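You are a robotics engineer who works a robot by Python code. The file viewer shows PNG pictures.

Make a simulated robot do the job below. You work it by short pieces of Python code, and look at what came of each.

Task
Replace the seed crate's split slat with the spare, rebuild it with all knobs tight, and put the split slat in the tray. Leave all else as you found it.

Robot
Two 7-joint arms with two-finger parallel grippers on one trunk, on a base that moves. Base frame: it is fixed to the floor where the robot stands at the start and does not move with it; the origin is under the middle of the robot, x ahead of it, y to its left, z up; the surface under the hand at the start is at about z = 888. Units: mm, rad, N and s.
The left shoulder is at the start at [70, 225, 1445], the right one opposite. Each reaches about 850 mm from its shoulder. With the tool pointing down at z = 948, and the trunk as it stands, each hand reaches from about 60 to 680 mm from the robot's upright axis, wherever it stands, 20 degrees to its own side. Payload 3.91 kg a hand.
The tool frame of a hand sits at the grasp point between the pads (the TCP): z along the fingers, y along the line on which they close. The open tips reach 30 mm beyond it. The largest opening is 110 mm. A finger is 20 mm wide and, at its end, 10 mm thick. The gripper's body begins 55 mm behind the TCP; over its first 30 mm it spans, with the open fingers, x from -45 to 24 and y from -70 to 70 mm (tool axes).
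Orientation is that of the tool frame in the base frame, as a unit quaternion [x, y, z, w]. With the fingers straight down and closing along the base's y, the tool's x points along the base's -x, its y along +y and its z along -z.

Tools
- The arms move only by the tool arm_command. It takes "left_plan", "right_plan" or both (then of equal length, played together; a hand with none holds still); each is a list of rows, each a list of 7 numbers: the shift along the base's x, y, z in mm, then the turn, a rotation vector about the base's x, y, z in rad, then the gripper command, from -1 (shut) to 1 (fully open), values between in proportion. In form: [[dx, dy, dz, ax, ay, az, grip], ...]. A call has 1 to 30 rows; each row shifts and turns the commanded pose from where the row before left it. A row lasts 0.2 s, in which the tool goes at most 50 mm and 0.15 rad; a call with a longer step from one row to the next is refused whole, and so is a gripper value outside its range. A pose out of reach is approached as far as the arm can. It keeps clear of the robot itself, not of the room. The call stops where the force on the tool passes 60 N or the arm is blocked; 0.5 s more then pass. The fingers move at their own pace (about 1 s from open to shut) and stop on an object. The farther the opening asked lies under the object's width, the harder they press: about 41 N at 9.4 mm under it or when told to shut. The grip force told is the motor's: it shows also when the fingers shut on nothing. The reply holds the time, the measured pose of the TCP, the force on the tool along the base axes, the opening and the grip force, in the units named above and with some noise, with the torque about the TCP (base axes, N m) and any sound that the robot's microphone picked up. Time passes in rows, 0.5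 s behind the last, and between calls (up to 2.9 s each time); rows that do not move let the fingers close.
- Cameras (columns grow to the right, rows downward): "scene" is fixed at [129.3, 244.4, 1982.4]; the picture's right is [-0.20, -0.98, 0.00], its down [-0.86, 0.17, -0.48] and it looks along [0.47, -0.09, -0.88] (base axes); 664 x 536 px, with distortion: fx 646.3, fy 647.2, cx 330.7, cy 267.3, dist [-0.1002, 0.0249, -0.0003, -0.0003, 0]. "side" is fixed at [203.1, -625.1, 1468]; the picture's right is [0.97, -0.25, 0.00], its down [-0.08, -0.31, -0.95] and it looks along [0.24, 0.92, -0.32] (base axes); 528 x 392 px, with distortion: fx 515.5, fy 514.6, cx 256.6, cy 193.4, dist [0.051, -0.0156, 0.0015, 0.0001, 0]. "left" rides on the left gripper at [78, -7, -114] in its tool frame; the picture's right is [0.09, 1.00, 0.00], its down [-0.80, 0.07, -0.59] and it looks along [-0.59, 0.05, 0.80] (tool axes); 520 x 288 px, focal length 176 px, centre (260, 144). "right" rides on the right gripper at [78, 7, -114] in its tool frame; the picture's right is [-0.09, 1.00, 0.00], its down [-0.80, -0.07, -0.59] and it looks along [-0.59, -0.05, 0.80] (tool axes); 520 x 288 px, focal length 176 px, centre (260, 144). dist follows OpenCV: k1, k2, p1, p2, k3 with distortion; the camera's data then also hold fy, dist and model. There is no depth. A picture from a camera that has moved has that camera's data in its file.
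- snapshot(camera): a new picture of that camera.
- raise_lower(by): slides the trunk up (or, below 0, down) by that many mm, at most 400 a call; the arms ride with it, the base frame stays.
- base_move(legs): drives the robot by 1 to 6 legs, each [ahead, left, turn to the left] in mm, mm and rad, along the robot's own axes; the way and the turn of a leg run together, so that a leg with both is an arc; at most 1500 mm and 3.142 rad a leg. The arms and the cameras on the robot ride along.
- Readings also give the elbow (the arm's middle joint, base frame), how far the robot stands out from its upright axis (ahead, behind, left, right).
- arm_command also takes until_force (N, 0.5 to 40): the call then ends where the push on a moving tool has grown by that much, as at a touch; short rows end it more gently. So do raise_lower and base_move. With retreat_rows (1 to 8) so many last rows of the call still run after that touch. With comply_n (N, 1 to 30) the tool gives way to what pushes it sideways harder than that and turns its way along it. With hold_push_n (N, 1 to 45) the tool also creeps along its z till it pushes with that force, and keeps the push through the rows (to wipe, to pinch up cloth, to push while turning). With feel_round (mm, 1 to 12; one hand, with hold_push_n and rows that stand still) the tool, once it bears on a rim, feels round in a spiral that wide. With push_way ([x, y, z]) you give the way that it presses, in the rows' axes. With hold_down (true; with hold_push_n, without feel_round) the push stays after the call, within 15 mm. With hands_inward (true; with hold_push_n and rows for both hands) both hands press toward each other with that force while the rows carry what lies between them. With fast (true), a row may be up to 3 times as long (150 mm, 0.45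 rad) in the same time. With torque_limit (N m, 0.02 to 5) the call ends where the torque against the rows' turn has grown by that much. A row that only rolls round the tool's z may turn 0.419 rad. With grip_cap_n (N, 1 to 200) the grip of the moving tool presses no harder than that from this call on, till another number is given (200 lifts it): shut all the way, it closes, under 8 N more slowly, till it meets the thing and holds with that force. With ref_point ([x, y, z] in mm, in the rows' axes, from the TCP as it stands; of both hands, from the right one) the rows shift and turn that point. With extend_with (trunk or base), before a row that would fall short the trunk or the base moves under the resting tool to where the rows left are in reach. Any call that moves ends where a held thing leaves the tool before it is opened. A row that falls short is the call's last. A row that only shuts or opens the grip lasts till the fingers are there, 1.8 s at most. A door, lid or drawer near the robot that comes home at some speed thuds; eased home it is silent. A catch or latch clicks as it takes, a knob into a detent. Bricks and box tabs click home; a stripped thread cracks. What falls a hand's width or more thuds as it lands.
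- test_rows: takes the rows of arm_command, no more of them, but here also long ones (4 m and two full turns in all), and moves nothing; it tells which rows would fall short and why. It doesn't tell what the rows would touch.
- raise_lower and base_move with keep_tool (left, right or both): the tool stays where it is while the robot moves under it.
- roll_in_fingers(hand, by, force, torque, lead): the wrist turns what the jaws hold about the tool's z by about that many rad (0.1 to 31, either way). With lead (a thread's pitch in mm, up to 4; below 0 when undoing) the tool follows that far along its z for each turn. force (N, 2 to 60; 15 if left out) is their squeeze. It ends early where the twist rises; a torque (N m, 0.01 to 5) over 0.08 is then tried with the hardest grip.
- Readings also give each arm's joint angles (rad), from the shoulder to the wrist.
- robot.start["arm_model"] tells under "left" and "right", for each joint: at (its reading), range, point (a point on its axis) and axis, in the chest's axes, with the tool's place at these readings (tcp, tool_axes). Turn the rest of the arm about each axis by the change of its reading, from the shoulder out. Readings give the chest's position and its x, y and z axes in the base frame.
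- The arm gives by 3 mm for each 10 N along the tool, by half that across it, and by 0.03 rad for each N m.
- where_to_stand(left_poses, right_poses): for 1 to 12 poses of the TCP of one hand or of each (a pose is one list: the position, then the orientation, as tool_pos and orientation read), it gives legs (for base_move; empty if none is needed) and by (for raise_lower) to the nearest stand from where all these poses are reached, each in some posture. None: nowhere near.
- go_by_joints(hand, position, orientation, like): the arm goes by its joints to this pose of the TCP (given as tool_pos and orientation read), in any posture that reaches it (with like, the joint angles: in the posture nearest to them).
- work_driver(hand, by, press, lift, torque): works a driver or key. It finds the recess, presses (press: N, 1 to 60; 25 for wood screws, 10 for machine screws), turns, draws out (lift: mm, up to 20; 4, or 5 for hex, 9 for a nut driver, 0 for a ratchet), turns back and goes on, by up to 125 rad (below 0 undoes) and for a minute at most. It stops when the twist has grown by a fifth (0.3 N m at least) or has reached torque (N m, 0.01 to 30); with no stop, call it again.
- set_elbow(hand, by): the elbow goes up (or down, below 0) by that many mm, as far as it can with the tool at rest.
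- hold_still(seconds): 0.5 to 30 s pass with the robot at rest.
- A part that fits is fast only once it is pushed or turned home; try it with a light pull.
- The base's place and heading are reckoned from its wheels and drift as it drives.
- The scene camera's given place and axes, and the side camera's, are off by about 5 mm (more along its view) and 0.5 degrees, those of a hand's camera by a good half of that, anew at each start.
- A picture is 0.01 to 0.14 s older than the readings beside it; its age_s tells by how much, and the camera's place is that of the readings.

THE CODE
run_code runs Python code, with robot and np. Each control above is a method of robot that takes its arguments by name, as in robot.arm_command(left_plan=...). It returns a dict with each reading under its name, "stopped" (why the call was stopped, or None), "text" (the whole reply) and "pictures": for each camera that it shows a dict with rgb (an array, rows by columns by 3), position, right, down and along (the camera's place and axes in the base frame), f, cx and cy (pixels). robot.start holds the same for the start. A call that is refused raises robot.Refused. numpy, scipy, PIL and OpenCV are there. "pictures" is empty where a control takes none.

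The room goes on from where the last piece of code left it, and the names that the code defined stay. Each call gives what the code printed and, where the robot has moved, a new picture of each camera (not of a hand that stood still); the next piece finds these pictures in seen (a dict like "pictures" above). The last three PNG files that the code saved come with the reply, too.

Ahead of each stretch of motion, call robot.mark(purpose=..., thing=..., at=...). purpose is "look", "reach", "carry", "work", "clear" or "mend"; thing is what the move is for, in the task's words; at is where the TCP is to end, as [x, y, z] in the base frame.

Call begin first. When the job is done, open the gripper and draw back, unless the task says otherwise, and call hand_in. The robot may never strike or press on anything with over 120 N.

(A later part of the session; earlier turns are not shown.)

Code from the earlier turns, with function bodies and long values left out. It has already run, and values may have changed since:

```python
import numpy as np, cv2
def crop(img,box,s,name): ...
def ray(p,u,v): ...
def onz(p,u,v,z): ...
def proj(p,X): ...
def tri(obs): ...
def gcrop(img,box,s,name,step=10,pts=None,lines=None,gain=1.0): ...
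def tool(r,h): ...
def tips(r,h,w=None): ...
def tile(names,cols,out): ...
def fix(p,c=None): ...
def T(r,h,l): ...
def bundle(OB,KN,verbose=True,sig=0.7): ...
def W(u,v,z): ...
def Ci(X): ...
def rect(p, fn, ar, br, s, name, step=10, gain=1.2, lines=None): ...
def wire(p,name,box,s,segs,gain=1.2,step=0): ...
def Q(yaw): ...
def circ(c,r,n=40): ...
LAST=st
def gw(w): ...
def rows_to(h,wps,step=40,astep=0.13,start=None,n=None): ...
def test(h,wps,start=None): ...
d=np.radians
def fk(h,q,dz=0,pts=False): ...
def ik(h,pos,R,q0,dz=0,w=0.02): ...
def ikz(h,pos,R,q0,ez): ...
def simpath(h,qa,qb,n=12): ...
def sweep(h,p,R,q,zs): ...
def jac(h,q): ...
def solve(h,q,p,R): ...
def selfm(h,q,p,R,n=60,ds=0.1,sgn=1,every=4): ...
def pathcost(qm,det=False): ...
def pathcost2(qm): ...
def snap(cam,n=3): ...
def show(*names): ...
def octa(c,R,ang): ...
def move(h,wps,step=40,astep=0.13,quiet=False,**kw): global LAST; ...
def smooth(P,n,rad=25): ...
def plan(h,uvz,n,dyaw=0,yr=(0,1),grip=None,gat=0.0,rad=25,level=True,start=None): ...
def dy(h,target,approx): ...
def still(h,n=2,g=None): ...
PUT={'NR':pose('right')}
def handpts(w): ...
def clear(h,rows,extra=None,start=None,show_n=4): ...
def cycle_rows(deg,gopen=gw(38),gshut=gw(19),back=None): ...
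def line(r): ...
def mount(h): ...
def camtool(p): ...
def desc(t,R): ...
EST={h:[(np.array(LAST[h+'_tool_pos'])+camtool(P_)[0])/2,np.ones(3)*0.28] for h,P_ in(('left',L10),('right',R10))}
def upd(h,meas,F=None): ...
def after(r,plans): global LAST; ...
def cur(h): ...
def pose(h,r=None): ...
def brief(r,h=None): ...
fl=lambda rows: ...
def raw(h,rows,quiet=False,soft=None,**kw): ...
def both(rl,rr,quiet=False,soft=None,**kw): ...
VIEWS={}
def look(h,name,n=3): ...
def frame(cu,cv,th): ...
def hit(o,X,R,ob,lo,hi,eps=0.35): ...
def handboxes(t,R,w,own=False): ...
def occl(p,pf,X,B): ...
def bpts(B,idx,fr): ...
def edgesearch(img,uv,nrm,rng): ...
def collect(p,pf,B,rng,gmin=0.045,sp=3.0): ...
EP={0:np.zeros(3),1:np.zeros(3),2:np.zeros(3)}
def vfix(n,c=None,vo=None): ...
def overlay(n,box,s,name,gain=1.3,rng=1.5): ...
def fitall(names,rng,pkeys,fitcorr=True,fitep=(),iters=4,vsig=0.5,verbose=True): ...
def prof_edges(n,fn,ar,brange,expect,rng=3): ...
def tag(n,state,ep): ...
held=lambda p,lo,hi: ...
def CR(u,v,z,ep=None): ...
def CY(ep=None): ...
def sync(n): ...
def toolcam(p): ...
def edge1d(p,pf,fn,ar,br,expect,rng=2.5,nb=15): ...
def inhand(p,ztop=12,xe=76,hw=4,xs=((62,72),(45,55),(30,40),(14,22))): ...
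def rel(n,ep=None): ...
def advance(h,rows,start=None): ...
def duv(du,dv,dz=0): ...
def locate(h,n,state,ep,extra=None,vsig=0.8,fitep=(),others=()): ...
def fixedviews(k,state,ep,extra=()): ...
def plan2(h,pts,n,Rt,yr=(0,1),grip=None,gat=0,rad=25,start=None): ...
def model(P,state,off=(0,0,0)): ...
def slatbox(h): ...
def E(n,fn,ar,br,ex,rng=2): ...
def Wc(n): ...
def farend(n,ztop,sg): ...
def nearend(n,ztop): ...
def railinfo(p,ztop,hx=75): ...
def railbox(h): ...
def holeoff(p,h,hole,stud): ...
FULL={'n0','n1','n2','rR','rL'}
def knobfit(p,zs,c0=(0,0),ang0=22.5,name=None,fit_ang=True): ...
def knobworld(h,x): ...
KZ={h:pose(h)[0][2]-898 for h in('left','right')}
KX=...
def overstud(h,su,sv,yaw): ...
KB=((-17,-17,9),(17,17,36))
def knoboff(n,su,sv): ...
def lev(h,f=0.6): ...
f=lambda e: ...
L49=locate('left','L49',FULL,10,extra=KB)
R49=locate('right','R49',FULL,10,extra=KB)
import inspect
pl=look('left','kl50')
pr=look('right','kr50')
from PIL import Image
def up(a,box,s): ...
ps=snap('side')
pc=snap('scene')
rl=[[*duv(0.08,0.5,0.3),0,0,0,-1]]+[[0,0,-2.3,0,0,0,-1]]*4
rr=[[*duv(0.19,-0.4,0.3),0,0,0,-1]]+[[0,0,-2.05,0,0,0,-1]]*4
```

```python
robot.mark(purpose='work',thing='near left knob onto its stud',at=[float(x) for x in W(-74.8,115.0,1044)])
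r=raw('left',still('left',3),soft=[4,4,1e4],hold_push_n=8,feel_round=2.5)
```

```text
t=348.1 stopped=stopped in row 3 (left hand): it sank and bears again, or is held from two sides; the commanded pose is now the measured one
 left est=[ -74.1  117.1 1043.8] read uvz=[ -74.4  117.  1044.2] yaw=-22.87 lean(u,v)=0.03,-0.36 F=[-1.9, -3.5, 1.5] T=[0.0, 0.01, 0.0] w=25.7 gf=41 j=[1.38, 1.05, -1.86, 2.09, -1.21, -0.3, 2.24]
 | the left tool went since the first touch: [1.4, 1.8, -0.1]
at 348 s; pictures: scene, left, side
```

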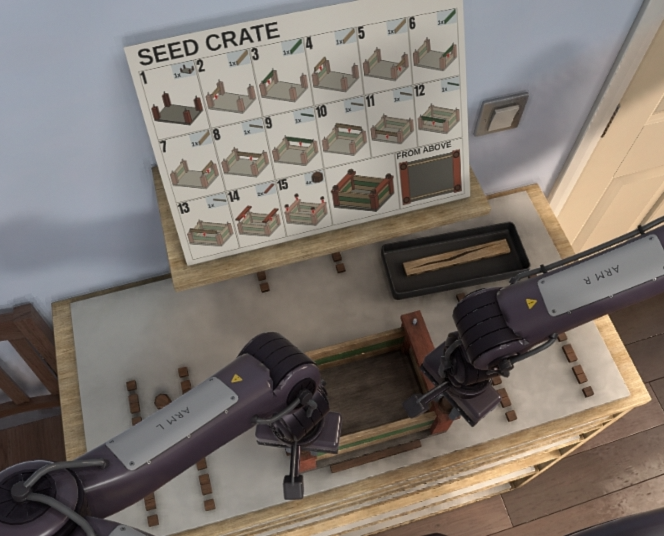

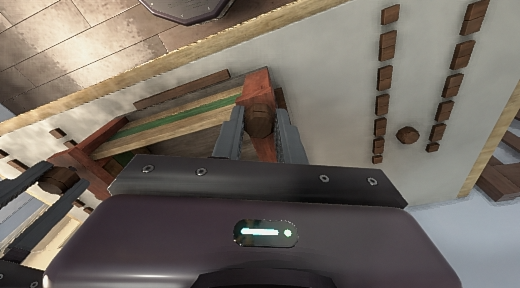

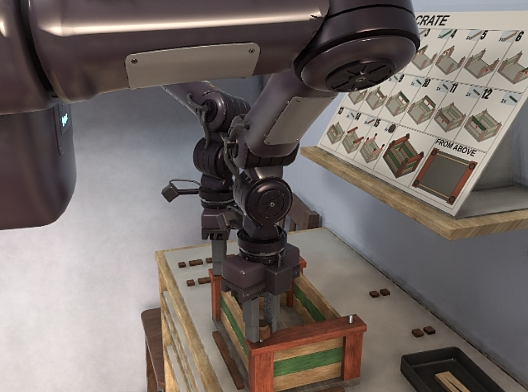

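```python
robot.mark(purpose='work',thing='near right knob onto its stud',at=[float(x) for x in W(-74.8,-115.0,1044)])
rl=[[-0.35,-0.9,0,0,0,0,-1]]*2+still('left',3)
rr=[[0,0,-1.5,0,0,0,-1]]*5
r=both(rl,rr,until_force=10)
```

```text
t=349.6 stopped=None
 left est=[ -74.5  115.8 1044.7] read uvz=[ -73.9  116.3 1044.9] yaw=-22.87 lean(u,v)=0.03,-0.36 F=[0.4, 1.3, -2.4] T=[0.06, -0.02, -0.01] w=25.7 gf=41 j=[1.38, 1.05, -1.85, 2.09, -1.22, -0.3, 2.25]
 right est=[ -74.6 -114.5 1043.3] read uvz=[ -75.  -113.7 1044.1] yaw=-67.49 lean(u,v)=-0.01,0.57 F=[0.3, -0.1, -0.6] T=[-0.06, 0.05, 0.04] w=25.6 gf=41 j=[1.67, 0.12, -2.13, 1.79, -1.0, -0.02, -1.98]
at 350 s; pictures: scene, right, side
```

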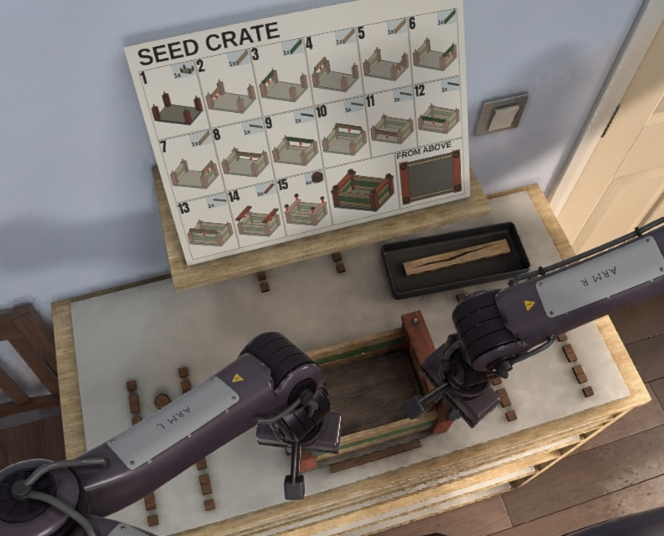

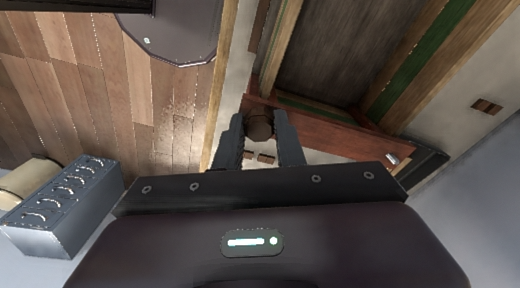

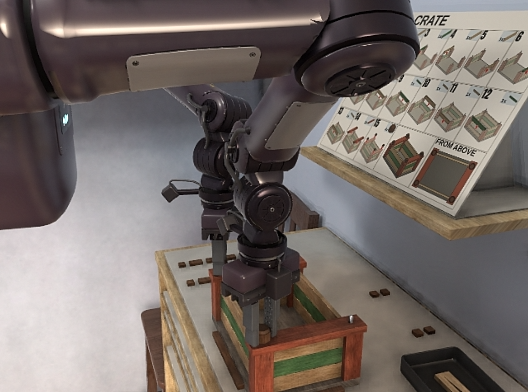

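```python
k=51
look('left','l51'); look('right','r51')
import types
print([n for n in VIEWS][-8:])
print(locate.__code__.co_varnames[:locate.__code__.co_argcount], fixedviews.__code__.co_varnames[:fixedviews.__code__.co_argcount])
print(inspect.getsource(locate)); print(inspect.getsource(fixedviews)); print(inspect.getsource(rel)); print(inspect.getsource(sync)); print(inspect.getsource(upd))
```

```text
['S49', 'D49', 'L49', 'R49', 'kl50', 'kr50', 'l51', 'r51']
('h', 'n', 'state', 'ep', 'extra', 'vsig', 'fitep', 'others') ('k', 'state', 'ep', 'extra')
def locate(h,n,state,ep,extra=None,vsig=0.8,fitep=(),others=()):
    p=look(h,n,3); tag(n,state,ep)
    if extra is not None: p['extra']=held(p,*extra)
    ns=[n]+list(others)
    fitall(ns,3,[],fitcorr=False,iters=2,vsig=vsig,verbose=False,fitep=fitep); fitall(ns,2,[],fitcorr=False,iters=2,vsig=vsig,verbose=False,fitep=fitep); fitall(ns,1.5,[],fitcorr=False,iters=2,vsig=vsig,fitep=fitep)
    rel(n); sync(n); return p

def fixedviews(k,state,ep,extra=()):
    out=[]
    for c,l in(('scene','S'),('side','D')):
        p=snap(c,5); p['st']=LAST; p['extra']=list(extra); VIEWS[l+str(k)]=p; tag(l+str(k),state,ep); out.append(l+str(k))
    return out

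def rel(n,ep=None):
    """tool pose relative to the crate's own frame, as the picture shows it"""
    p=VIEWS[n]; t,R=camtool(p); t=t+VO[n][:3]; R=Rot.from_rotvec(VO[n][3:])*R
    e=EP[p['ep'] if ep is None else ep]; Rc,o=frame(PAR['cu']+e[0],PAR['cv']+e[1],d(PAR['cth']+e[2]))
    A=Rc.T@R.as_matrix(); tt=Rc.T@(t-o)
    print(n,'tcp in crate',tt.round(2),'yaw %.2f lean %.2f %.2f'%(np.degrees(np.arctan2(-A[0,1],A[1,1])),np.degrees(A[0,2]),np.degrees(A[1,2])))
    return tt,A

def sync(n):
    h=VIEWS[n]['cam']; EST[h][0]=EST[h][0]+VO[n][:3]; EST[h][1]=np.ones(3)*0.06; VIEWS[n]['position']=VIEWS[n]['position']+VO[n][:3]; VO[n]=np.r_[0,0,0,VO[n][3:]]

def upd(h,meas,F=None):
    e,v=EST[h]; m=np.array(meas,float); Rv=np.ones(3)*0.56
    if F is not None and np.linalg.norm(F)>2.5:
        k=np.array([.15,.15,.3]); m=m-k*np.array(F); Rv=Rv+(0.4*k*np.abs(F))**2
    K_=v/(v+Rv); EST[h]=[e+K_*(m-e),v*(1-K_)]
at 350 s; pictures: none, as the robot has not moved
```

```python
EP[11]=np.array(EP[10],float).copy()
for h in('left','right'): EST[h][1]=np.maximum(EST[h][1],0.5)
oth=fixedviews(52,FULL,11)
locate('left','L52',FULL,11,extra=KB,fitep=(11,),others=oth)
locate('right','R52',FULL,11,extra=KB,fitep=(11,),others=oth+['L52'])
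print(EP[10],EP[11])
knoboff('L52',-1,1); knoboff('R52',-1,-1)
print(pose('left'),pose('right'))
```

```text
{}
L52 559 med 0.17 [ 0.1 -0.4 -0.4] [ 0.02  0.01 -0.02]
S52 335 med 0.13  
D52 486 med 0.19  
{11: array([-0.15, -0.1 , -0.51])}
L52 tcp in crate [ -75.76  115.49 1044.  ] yaw -22.40 lean 0.11 -0.25
{}
R52 418 med 0.22 [ 0.6 -0.1 -0.1] [-0.02  0.    0.01]
S52 334 med 0.14  
D52 485 med 0.20  
L52 557 med 0.17 [-0.  -0.  -0.1] [ 0.03  0.01 -0.02]
{11: array([-0.15, -0.1 , -0.53])}
R52 tcp in crate [ -74.76 -114.97 1043.11] yaw -67.08 lean 0.17 0.58
[-0.7714347  -0.15152251 -0.09914165] [-0.15340508 -0.10243145 -0.52505026]
L52 tcp in crate [ -75.79  115.43 1043.94] yaw -22.39 lean 0.11 -0.24
left knob bottom [ -75.85  115.12 1011.72] to move [ 0.99 -0.25]
R52 tcp in crate [ -74.76 -114.97 1043.11] yaw -67.08 lean 0.17 0.58
right knob bottom [ -74.74 -114.55 1010.89] to move [-0.12 -0.32]
(array([ -73.73965119,  116.27755827, 1044.71518655]), np.float64(-22.874640812170423)) (array([ -74.68559624, -113.96815664, 1043.10596117]), np.float64(-67.4911738204935))
at 350 s; pictures: none, as the robot has not moved
```

```python
def stroke(deg,g=-1,extra=0.0,step=23.5):
    n=int(np.ceil(abs(deg)/step)); return [[0,0,(deg/360-extra)/n,0,0,d(deg)/n,g]]*n
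rl=[[*duv(0.7,-0.3,-1.5),0,0,0,-1]]+stroke(-270)
rr=[[*duv(0,-0.2,-0.7),0,0,0,-1]]+stroke(-270)
t=robot.test_rows(left_plan=fl(rl),right_plan=fl(rr)); print(t['text'])
for h in('left','right'): print([j['range'] for j in robot.start['arm_model'][h]['joints']] if 'joints' in robot.start['arm_model'][h] else robot.start['arm_model'][h].keys())
```

```text
every row is in reach
dict_keys(['at', 'range', 'point', 'axis', 'slides', 'tcp', 'tool_axes'])
dict_keys(['at', 'range', 'point', 'axis', 'slides', 'tcp', 'tool_axes'])
at 350 s; pictures: scene, side
```

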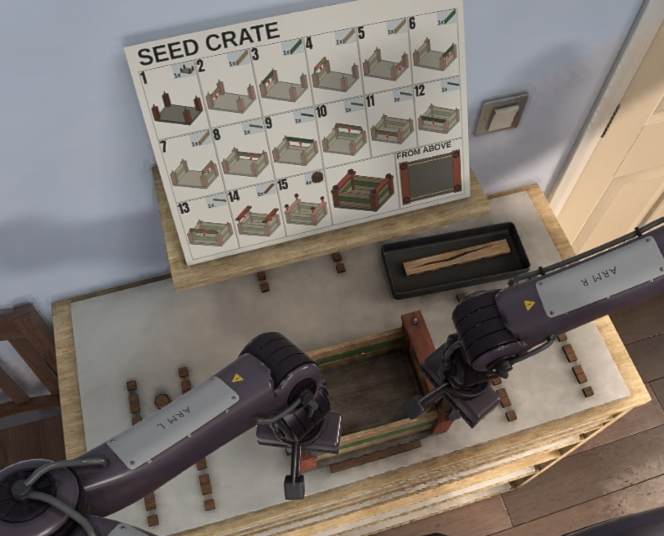

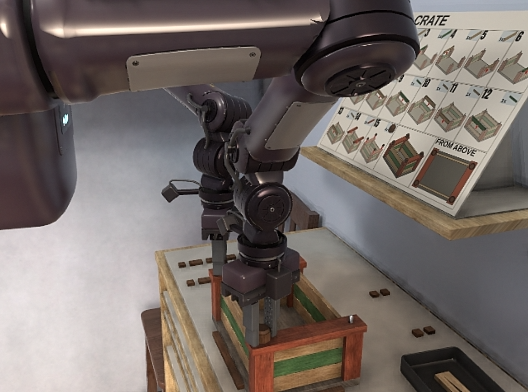

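```python
print(robot.start['arm_model']['left']['range'][-1],robot.start['arm_model']['right']['range'][-1])
robot.mark(purpose='work',thing='screw on the near knobs',at=[float(x) for x in W(-74.8,115.0,1041)])
r=both(rl,rr,torque_limit=0.25)
```

```text
[-3.00197, 3.00197] [-3.00197, 3.00197]
t=352.8 stopped=None
 left est=[ -73.1  115.9 1042.4] read uvz=[ -73.9  115.5 1043.3] yaw=66.95 lean(u,v)=0.29,0.18 F=[-0.5, 2.4, 7.6] T=[0.06, 0.01, 0.06] w=25.7 gf=41 j=[1.64, 0.98, -2.16, 2.1, -1.08, -0.24, -2.4]
 right est=[ -74.6 -114.1 1041.8] read uvz=[ -74.  -114.  1043.3] yaw=22.25 lean(u,v)=-0.51,0.27 F=[1.4, -0.7, 1.8] T=[-0.04, -0.22, -0.03] w=25.6 gf=41 j=[1.41, 0.22, -1.84, 1.72, -1.29, -0.2, 2.59]
at 353 s; pictures: scene, right, left, side
```

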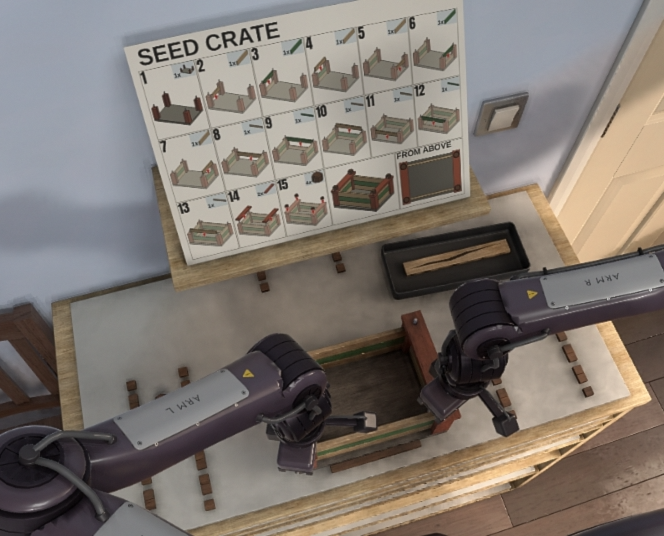

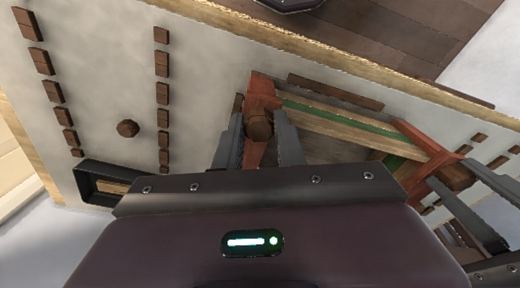

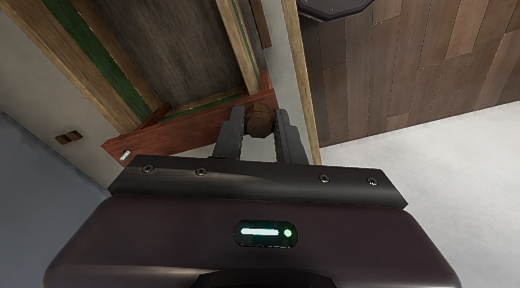

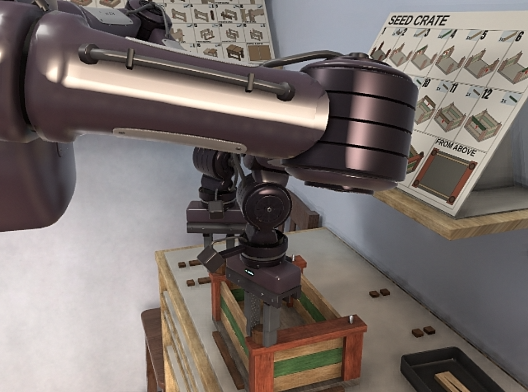

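```python
def meas(k,ep,state=FULL,extra=KB,hands=('left','right')):
    EP[ep]=np.array(EP[max(e for e in EP if e<ep)],float).copy()
    oth=fixedviews(k,state,ep); out={}
    for h in hands:
        EST[h][1]=np.maximum(EST[h][1],0.5)
        n=h[0].upper()+str(k); locate(h,n,state,ep,extra=extra,fitep=(ep,),others=oth); oth=oth+[n]
    for h in hands: out[h]=rel(h[0].upper()+str(k))
    print(EP[ep]); return out
import io,contextlib
def qmeas(*a,**k):
    b=io.StringIO()
    with contextlib.redirect_stdout(b): o=meas(*a,**k)
    L=b.getvalue().strip().split('\n'); print('\n'.join(L[-(len(o)+1):])); return o
o=qmeas(53,12)
print(pose('left'),pose('right'))
Image.fromarray(np.hstack([up(VIEWS['L53']['rgb'],(190,50,330,190),5),up(VIEWS['R53']['rgb'],(190,50,330,190),5)])).save('/tmp/k.png')
```

```text
L53 tcp in crate [ -75.67  114.44 1043.2 ] yaw 67.58 lean 0.32 0.10
R53 tcp in crate [ -75.14 -114.91 1043.13] yaw 22.66 lean -0.47 0.16
[-0.2833726  -0.15827829 -0.44671822]
(array([ -73.73577655,  114.95523831, 1041.04487364]), np.float64(66.95196175388136)) (array([ -75.03510218, -114.06786615, 1043.12845669]), np.float64(22.254530555551284))
at 353 s; pictures: k.png
```

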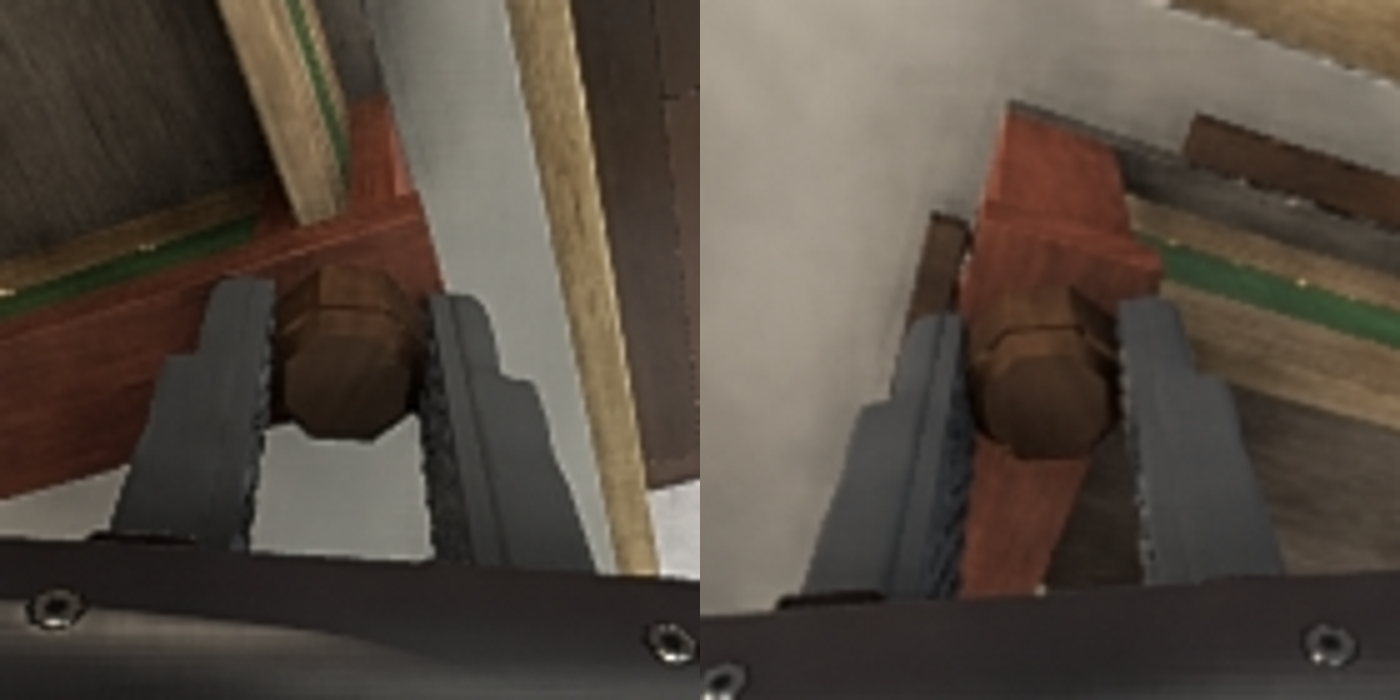

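```python
def cyc(deg,sh=(0,0,0),gshut=gw(19),fwd=None):
    rows=cycle_rows(deg if fwd is None else fwd,gshut=gshut,back=deg)
    if np.linalg.norm(sh)>0.25:
        rows=[rows[0],[*duv(*sh),0,0,0,rows[0][6]]]+rows[1:]
    else: rows=[rows[0],[0,0,0,0,0,0,rows[0][6]]]+rows[1:]
    return rows
nb=12
rl=cycle_rows(-270); rr=cycle_rows(-270)
for i in range(1,1+nb):
    s=duv(0.6/nb,0.3/nb,1.8/nb); rl[i]=[*s,*rl[i][3:]]
try:
    print(robot.test_rows(left_plan=fl(rl),right_plan=fl(rr))['text'])
    r=both(rl,rr,torque_limit=0.25)
except robot.Refused as e: print('refused',e)
```

```text
every row is in reach
t=360.1 stopped=None
 left est=[ -73.3  115.2 1042. ] read uvz=[ -74.4  114.6 1041.5] yaw=67.11 lean(u,v)=0.26,0.02 F=[-1.3, -0.2, -0.1] T=[0.04, -0.05, 0.04] w=26.0 gf=25 j=[1.64, 0.98, -2.17, 2.11, -1.08, -0.24, -2.4]
 right est=[ -75.  -114.2 1042.3] read uvz=[ -74.4 -115.5 1042. ] yaw=22.25 lean(u,v)=-0.58,0.03 F=[1.8, -1.8, 0.5] T=[0.01, -0.02, 0.03] w=26.0 gf=25 j=[1.4, 0.22, -1.83, 1.72, -1.3, -0.2, 2.59]
at 360 s; pictures: scene, side
```

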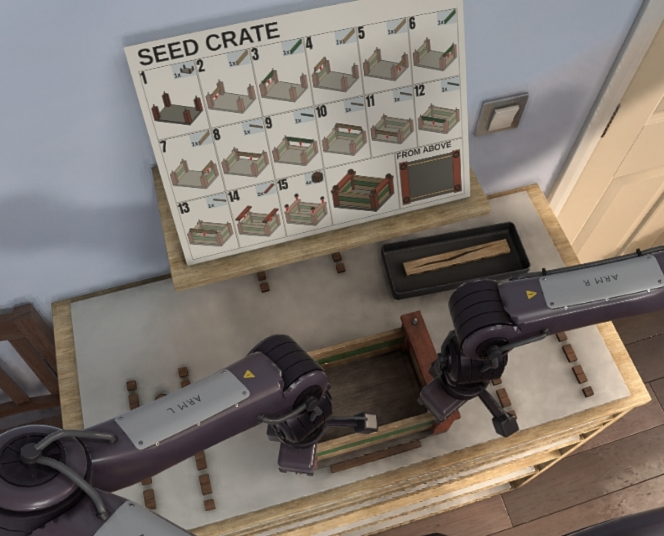

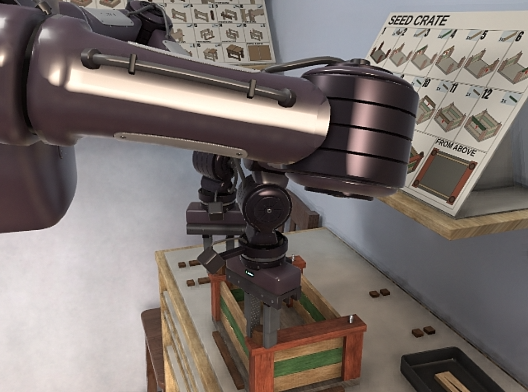

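```python
def cyc(deg,sh=(0,0,0),gshut=gw(19),back=None):
    rows=cycle_rows(deg,gshut=gshut,back=back); nb=int(np.ceil(abs(deg if back is None else back)/23.5))
    for i in range(1,1+nb): rows[i]=[*duv(*(np.array(sh,float)/nb)),*rows[i][3:]]
    return rows
r=both(cyc(-270,(0,0,0.6)),cyc(-270,(0,0,0.4)),torque_limit=0.2)
o=qmeas(54,13)
Image.fromarray(np.hstack([up(VIEWS['L54']['rgb'],(190,50,330,190),5),up(VIEWS['R54']['rgb'],(190,50,330,190),5)])).save('/tmp/k.png')
```

```text
t=367.0 stopped=None
 left est=[ -73.4  115.2 1041.7] read uvz=[ -74.1  114.9 1041.4] yaw=67.21 lean(u,v)=0.04,0.16 F=[0.8, -0.8, 4.2] T=[-0.05, 0.01, 0.01] w=26.0 gf=25 j=[1.62, 0.98, -2.15, 2.09, -1.08, -0.24, -2.4]
 right est=[ -75.  -114.4 1041.8] read uvz=[ -75.  -115.8 1041.7] yaw=21.89 lean(u,v)=-0.58,0.03 F=[-0.4, 0.3, 4.3] T=[0.0, 0.04, 0.02] w=26.0 gf=25 j=[1.39, 0.22, -1.83, 1.71, -1.3, -0.21, 2.59]
L54 tcp in crate [ -75.42  114.16 1041.52] yaw 67.51 lean 0.06 0.22
R54 tcp in crate [ -76.   -114.85 1041.21] yaw 22.24 lean -0.48 0.02
[-0.44439355 -0.61063881 -0.244219  ]
at 367 s; pictures: scene, side, k.png
```

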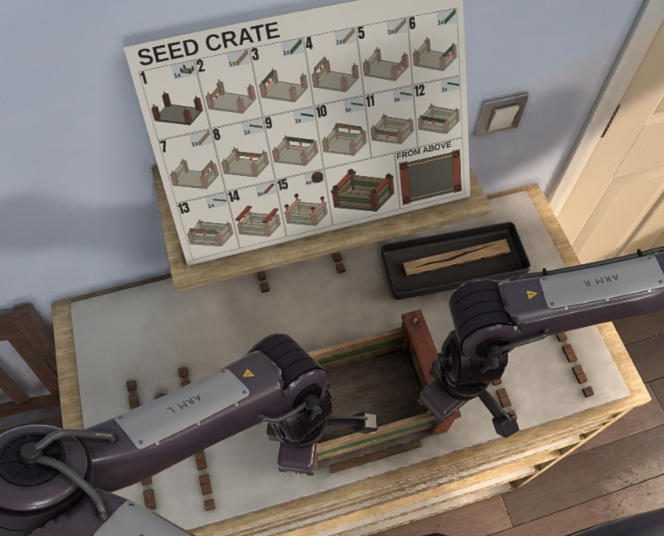

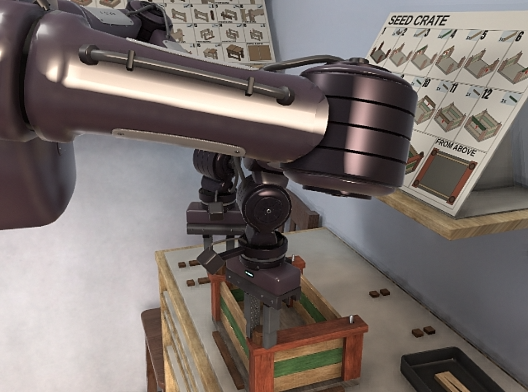

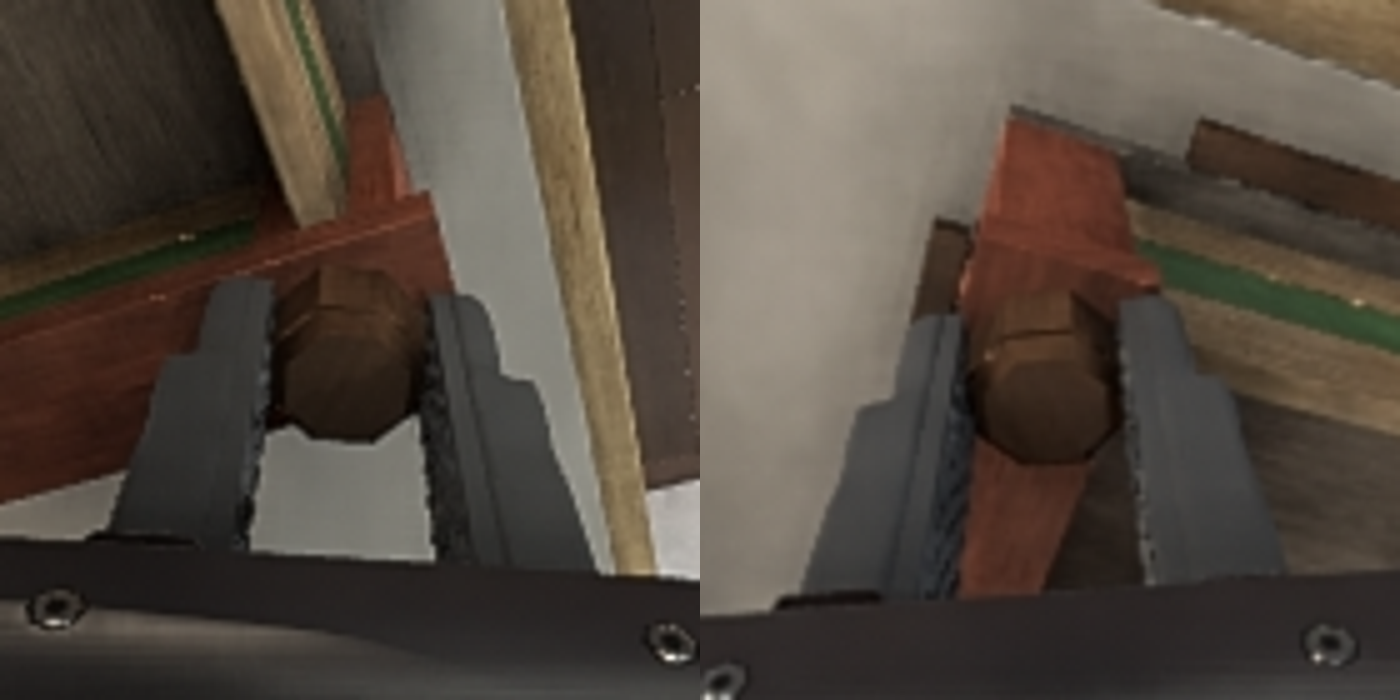

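```python
def slow(deg,g,step=0.12):
    n=int(np.ceil(abs(d(deg))/step)); return [[0,0,deg/360/n,0,0,d(deg)/n,g]]*n
g=gw(19)
def c4(sh): 
    rows=cyc(-141,sh,back=-270)
    return rows+[[0,0,-0.04,0,0,-a,g] for a in (0.33,0.26,0.2,0.16,0.14,0.13,0.12,0.12,0.12,0.12)]
rl=c4((0.3,0.3,1.2)); rr=c4((0.3,0.1,1.2)); print(len(rl),np.degrees(sum(q[5] for q in rl[14:])))
r=both(rl,rr,torque_limit=0.12)
```

```text
30 -238.40282517224
t=372.3 stopped=stopped in row 18 (right hand): the torque grew by the amount asked; the commanded pose is now the measured one
 left est=[ -73.8  115.  1039.5] read uvz=[ -73.   115.1 1039.8] yaw=-79.54 lean(u,v)=-0.46,-0.51 F=[1.2, -3.3, 0.9] T=[-0.12, 0.0, -0.07] w=18.7 gf=0 j=[1.32, 1.04, -1.8, 2.06, -1.22, -0.31, 1.24]
 right est=[ -75.3 -115.  1040.2] read uvz=[ -75.1 -118.3 1041.5] yaw=-124.14 lean(u,v)=0.14,-0.82 F=[2.4, -6.7, 4.2] T=[-0.1, 0.01, 0.08] w=18.3 gf=0 j=[1.69, 0.08, -2.18, 1.78, -0.97, -0.0, -0.96]
at 372 s; pictures: scene, right, left, side
```

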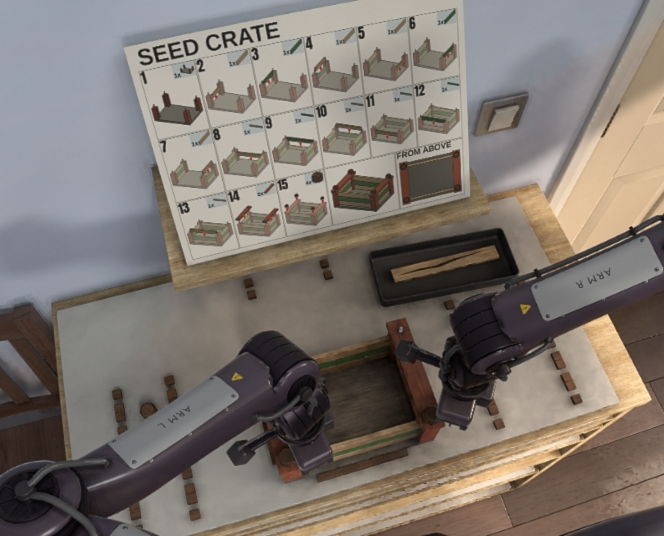

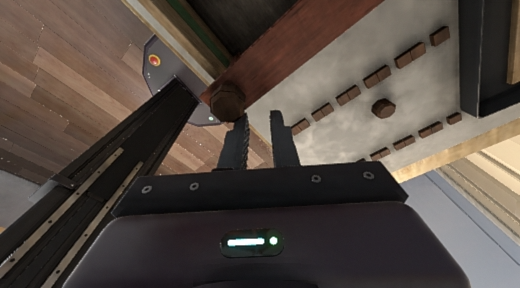

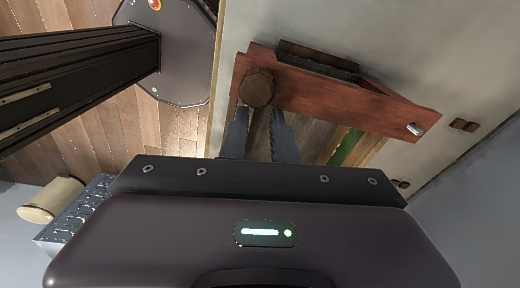

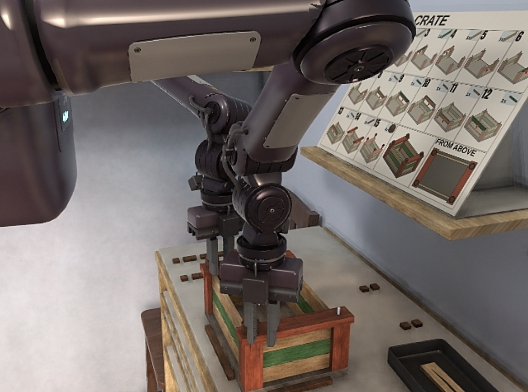

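```python
print(r['text'])
print({k:v for k,v in r.items() if k not in('pictures','text')})
for c in('scene','side'):
    p=snap(c,3); print(c,p['position'],p['right'],p['down'],p['along'], '| before',VIEWS[('S' if c=='scene' else 'D')+'54']['position'],VIEWS[('S' if c=='scene' else 'D')+'54']['right'])
pc=snap('scene',5); ps=snap('side',5)
Image.fromarray(np.hstack([VIEWS['S54']['rgb'],pc['rgb']])).save('/tmp/c.png')
Image.fromarray(np.hstack([VIEWS['D54']['rgb'],ps['rgb']])).save('/tmp/s.png')
pl=snap('left'); pr=snap('right')
Image.fromarray(np.hstack([up(pl['rgb'],(170,20,350,190),4),up(pr['rgb'],(170,20,350,190),4)])).save('/tmp/k.png')
```

```text
clock: 372.3
left_tool_pos: [357.5, 233.1, 1039.8]
left_orientation: [0.607, 0.795, -0.006, 0.0]
left_contact_force: [1.2, -3.3, 0.9]
left_ft_torque: [-0.12, 0.0, -0.07]
left_grip_width: 18.7
left_gripper_force: 0.1
left_joint angles: [1.323, 1.045, -1.805, 2.061, -1.218, -0.311, 1.239]
left_elbow: [232.5, 476.6, 1399.4]
right_tool_pos: [375.0, 0.3, 1041.5]
right_orientation: [0.863, 0.505, -0.002, 0.007]
right_contact_force: [2.4, -6.7, 4.2]
right_ft_torque: [-0.1, 0.01, 0.08]
right_grip_width: 18.3
right_gripper_force: 0.1
right_joint angles: [1.693, 0.075, -2.183, 1.78, -0.974, -0.003, -0.963]
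right_elbow: [369.8, -230.7, 1474.6]
left joints allow a turn about the tool's z of: [4.363, -1.745]
right joints allow a turn about the tool's z of: [4.189, -2.269]
trunk travel left (down, up): [-939.0, 1.0]
robot x, y, heading: [2.3, 0.6, -0.003]
stands out: [441.0, 265.0, 548.0, 299.0]
chest position: [6.9, 1.5, 1445.6]
chest axes: [[1.0, -0.0001, -0.0045], [0.0001, 1.0, -0.0015], [0.0045, 0.0015, 1.0]]
stopped in row 18 (right hand): the torque grew by the amount asked; the commanded pose is now the measured one
{'stopped': 'stopped in row 18 (right hand): the torque grew by the amount asked; the commanded pose is now the measured one', 'clock': 372.3, 'left_tool_pos': [357.5, 233.1, 1039.8], 'left_orientation': [0.607, 0.795, -0.006, 0.0], 'left_contact_force': [1.2, -3.3, 0.9], 'left_ft_torque': [-0.12, 0.0, -0.07], 'left_grip_width': 18.7, 'left_gripper_force': 0.1, 'left_joint angles': [1.323, 1.045, -1.805, 2.061, -1.218, -0.311, 1.239], 'left_elbow': [232.5, 476.6, 1399.4], 'right_tool_pos': [375.0, 0.3, 1041.5], 'right_orientation': [0.863, 0.505, -0.002, 0.007], 'right_contact_force': [2.4, -6.7, 4.2], 'right_ft_torque': [-0.1, 0.01, 0.08], 'right_grip_width': 18.3, 'right_gripper_force': 0.1, 'right_joint angles': [1.693, 0.075, -2.183, 1.78, -0.974, -0.003, -0.963], 'right_elbow': [369.8, -230.7, 1474.6], "left joints allow a turn about the tool's z of": [4.363, -1.745], "right joints allow a turn about the tool's z of": [4.189, -2.269], 'trunk travel left (down, up)': [-939.0, 1.0], 'robot x, y, heading': [2.3, 0.6, -0.003], 'stands out': [441.0, 265.0, 548.0, 299.0], 'chest position': [6.9, 1.5, 1445.6], 'chest axes': [[1.0, -0.0001, -0.0045], [0.0001, 1.0, -0.0015], [0.0045, 0.0015, 1.0]], 'stopped in row 18 (right hand)': 'the torque grew by the amount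 asked; the commanded pose is now the measured one'}
scene [ 129.3  244.4 1982.4] [-0.1973 -0.9803  0.    ] [-0.8594  0.173  -0.4811] [ 0.4716 -0.0949 -0.8767] | before [ 129.3  244.4 1982.4] [-0.1973 -0.9803  0.    ]
side [ 203.1 -625.1 1468. ] [ 0.9674 -0.2533  0.    ] [-0.0814 -0.3108 -0.947 ] [ 0.2399  0.9161 -0.3213] | before [ 203.1 -625.1 1468. ] [ 0.9674 -0.2533  0.    ]
at 372 s; pictures: c.png, s.png, k.png
```

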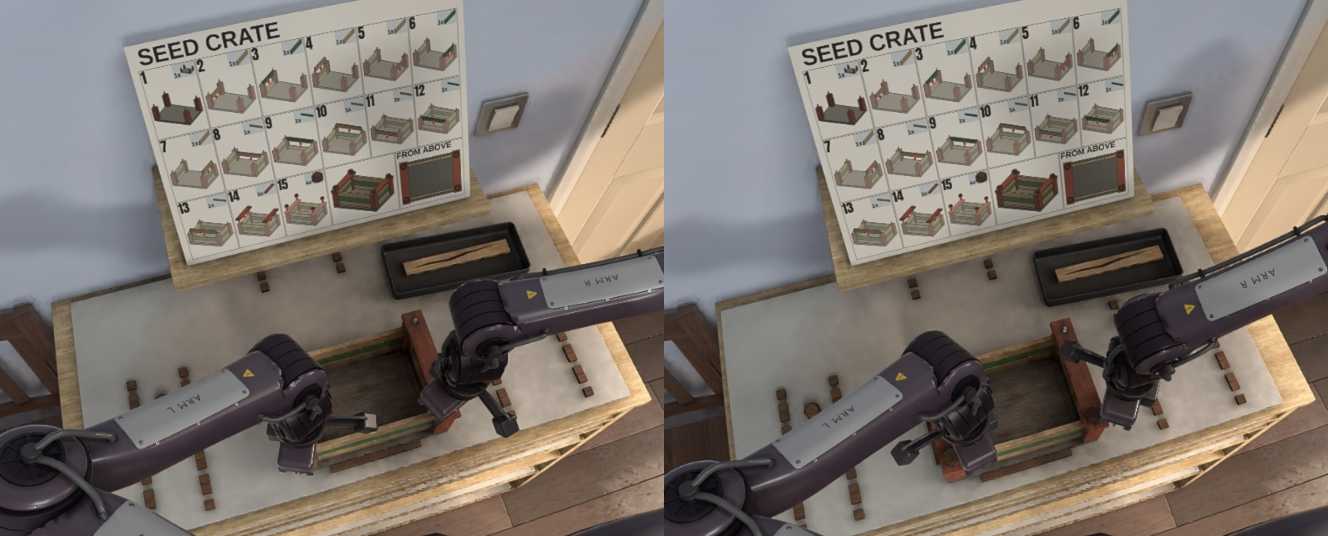

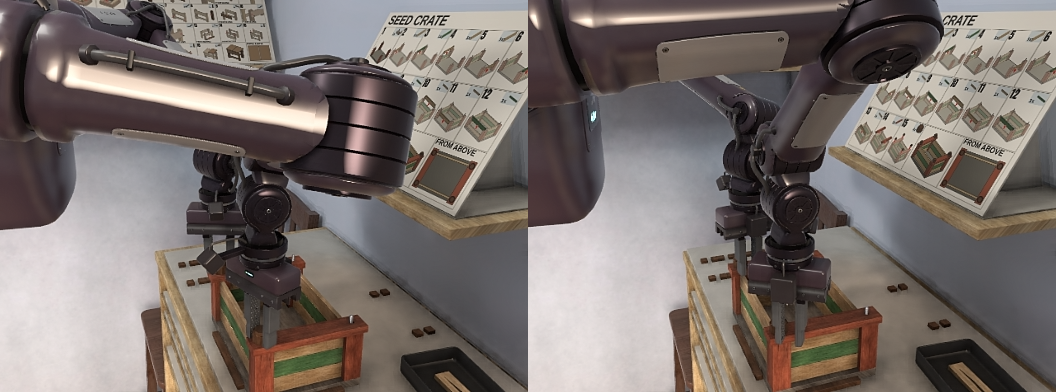

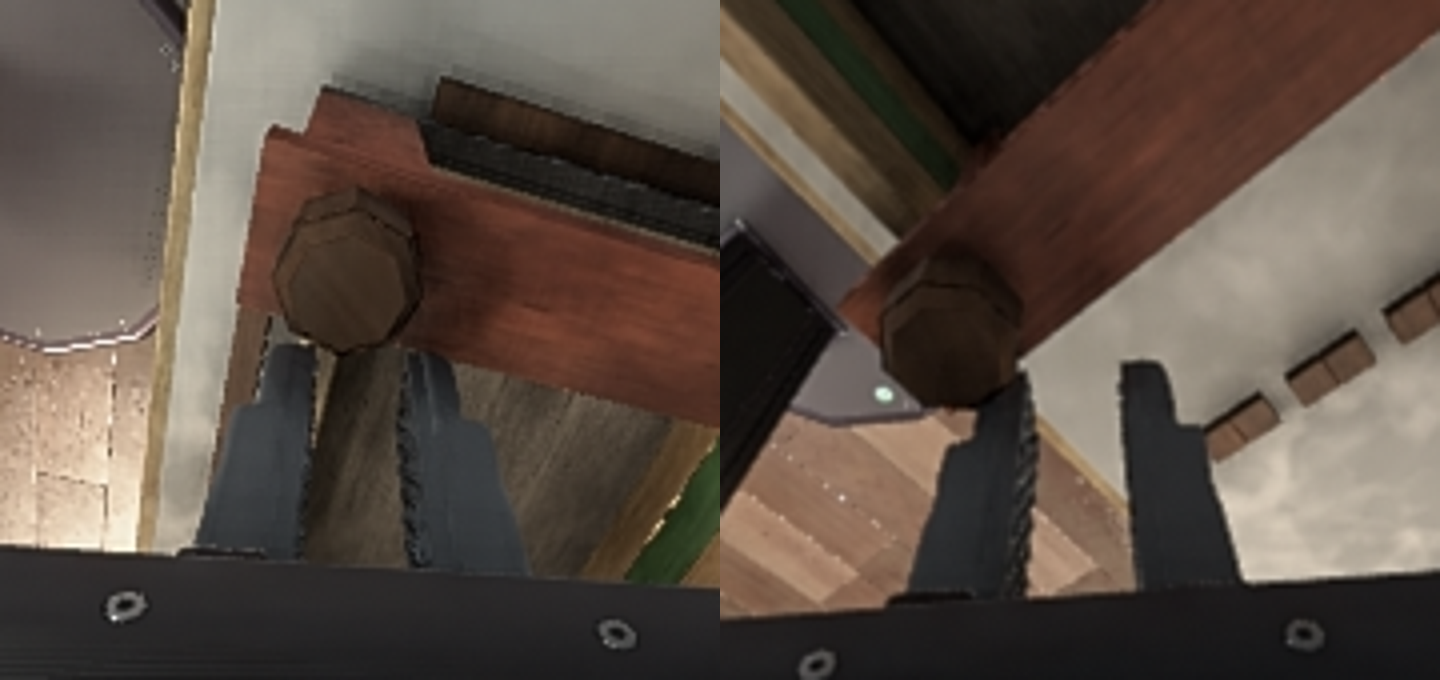

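```python
import cv2
EP[14]=EP[13].copy(); oth=fixedviews(55,FULL,14)
A=rect(vfix('S54'),lambda a,b:W(b,a,902),(560,-520),(360,-200),1.2,'/tmp/a.png',step=50)
B=rect(vfix('S55'),lambda a,b:W(b,a,902),(560,-520),(360,-200),1.2,'/tmp/b.png',step=50)
Image.fromarray(np.vstack([np.array(Image.open('/tmp/a.png')),np.array(Image.open('/tmp/b.png'))])).save('/tmp/ab.png')
def pix(u,v): return int((560-v)*1.2),int((360-u)*1.2)
res=[]
for (u,v) in [(100,380),(110,285),(265,85),(265,-60),(-70,285),(-70,377),(-20,-395),(215,-150),(215,-330)]:
    x,y=pix(u,v); T_=A[y-32:y+32,x-22:x+22]; S_=B[y-32-45:y+32+45,x-22-45:x+22+45]
    m=cv2.matchTemplate(S_,T_,cv2.TM_CCOEFF_NORMED); j,i=np.unravel_index(m.argmax(),m.shape)
    print((u,v),'du %.1f dv %.1f'%(-(j-45)/1.2,-(i-45)/1.2),'%.2f'%m.max())
```

```text
(100, 380) du -37.5 dv 26.7 0.92
(110, 285) du -21.7 dv 26.7 0.92
(265, 85) du -8.3 dv 26.7 0.98
(265, -60) du -7.5 dv 27.5 0.99
(-70, 285) du -8.3 dv 25.8 0.98
(-70, 377) du -14.2 dv 26.7 0.66
(-20, -395) du -6.7 dv 25.8 0.97
(215, -150) du -7.5 dv 26.7 0.99
(215, -330) du -6.7 dv 26.7 0.99
at 372 s; pictures: a.png, b.png, ab.png
```

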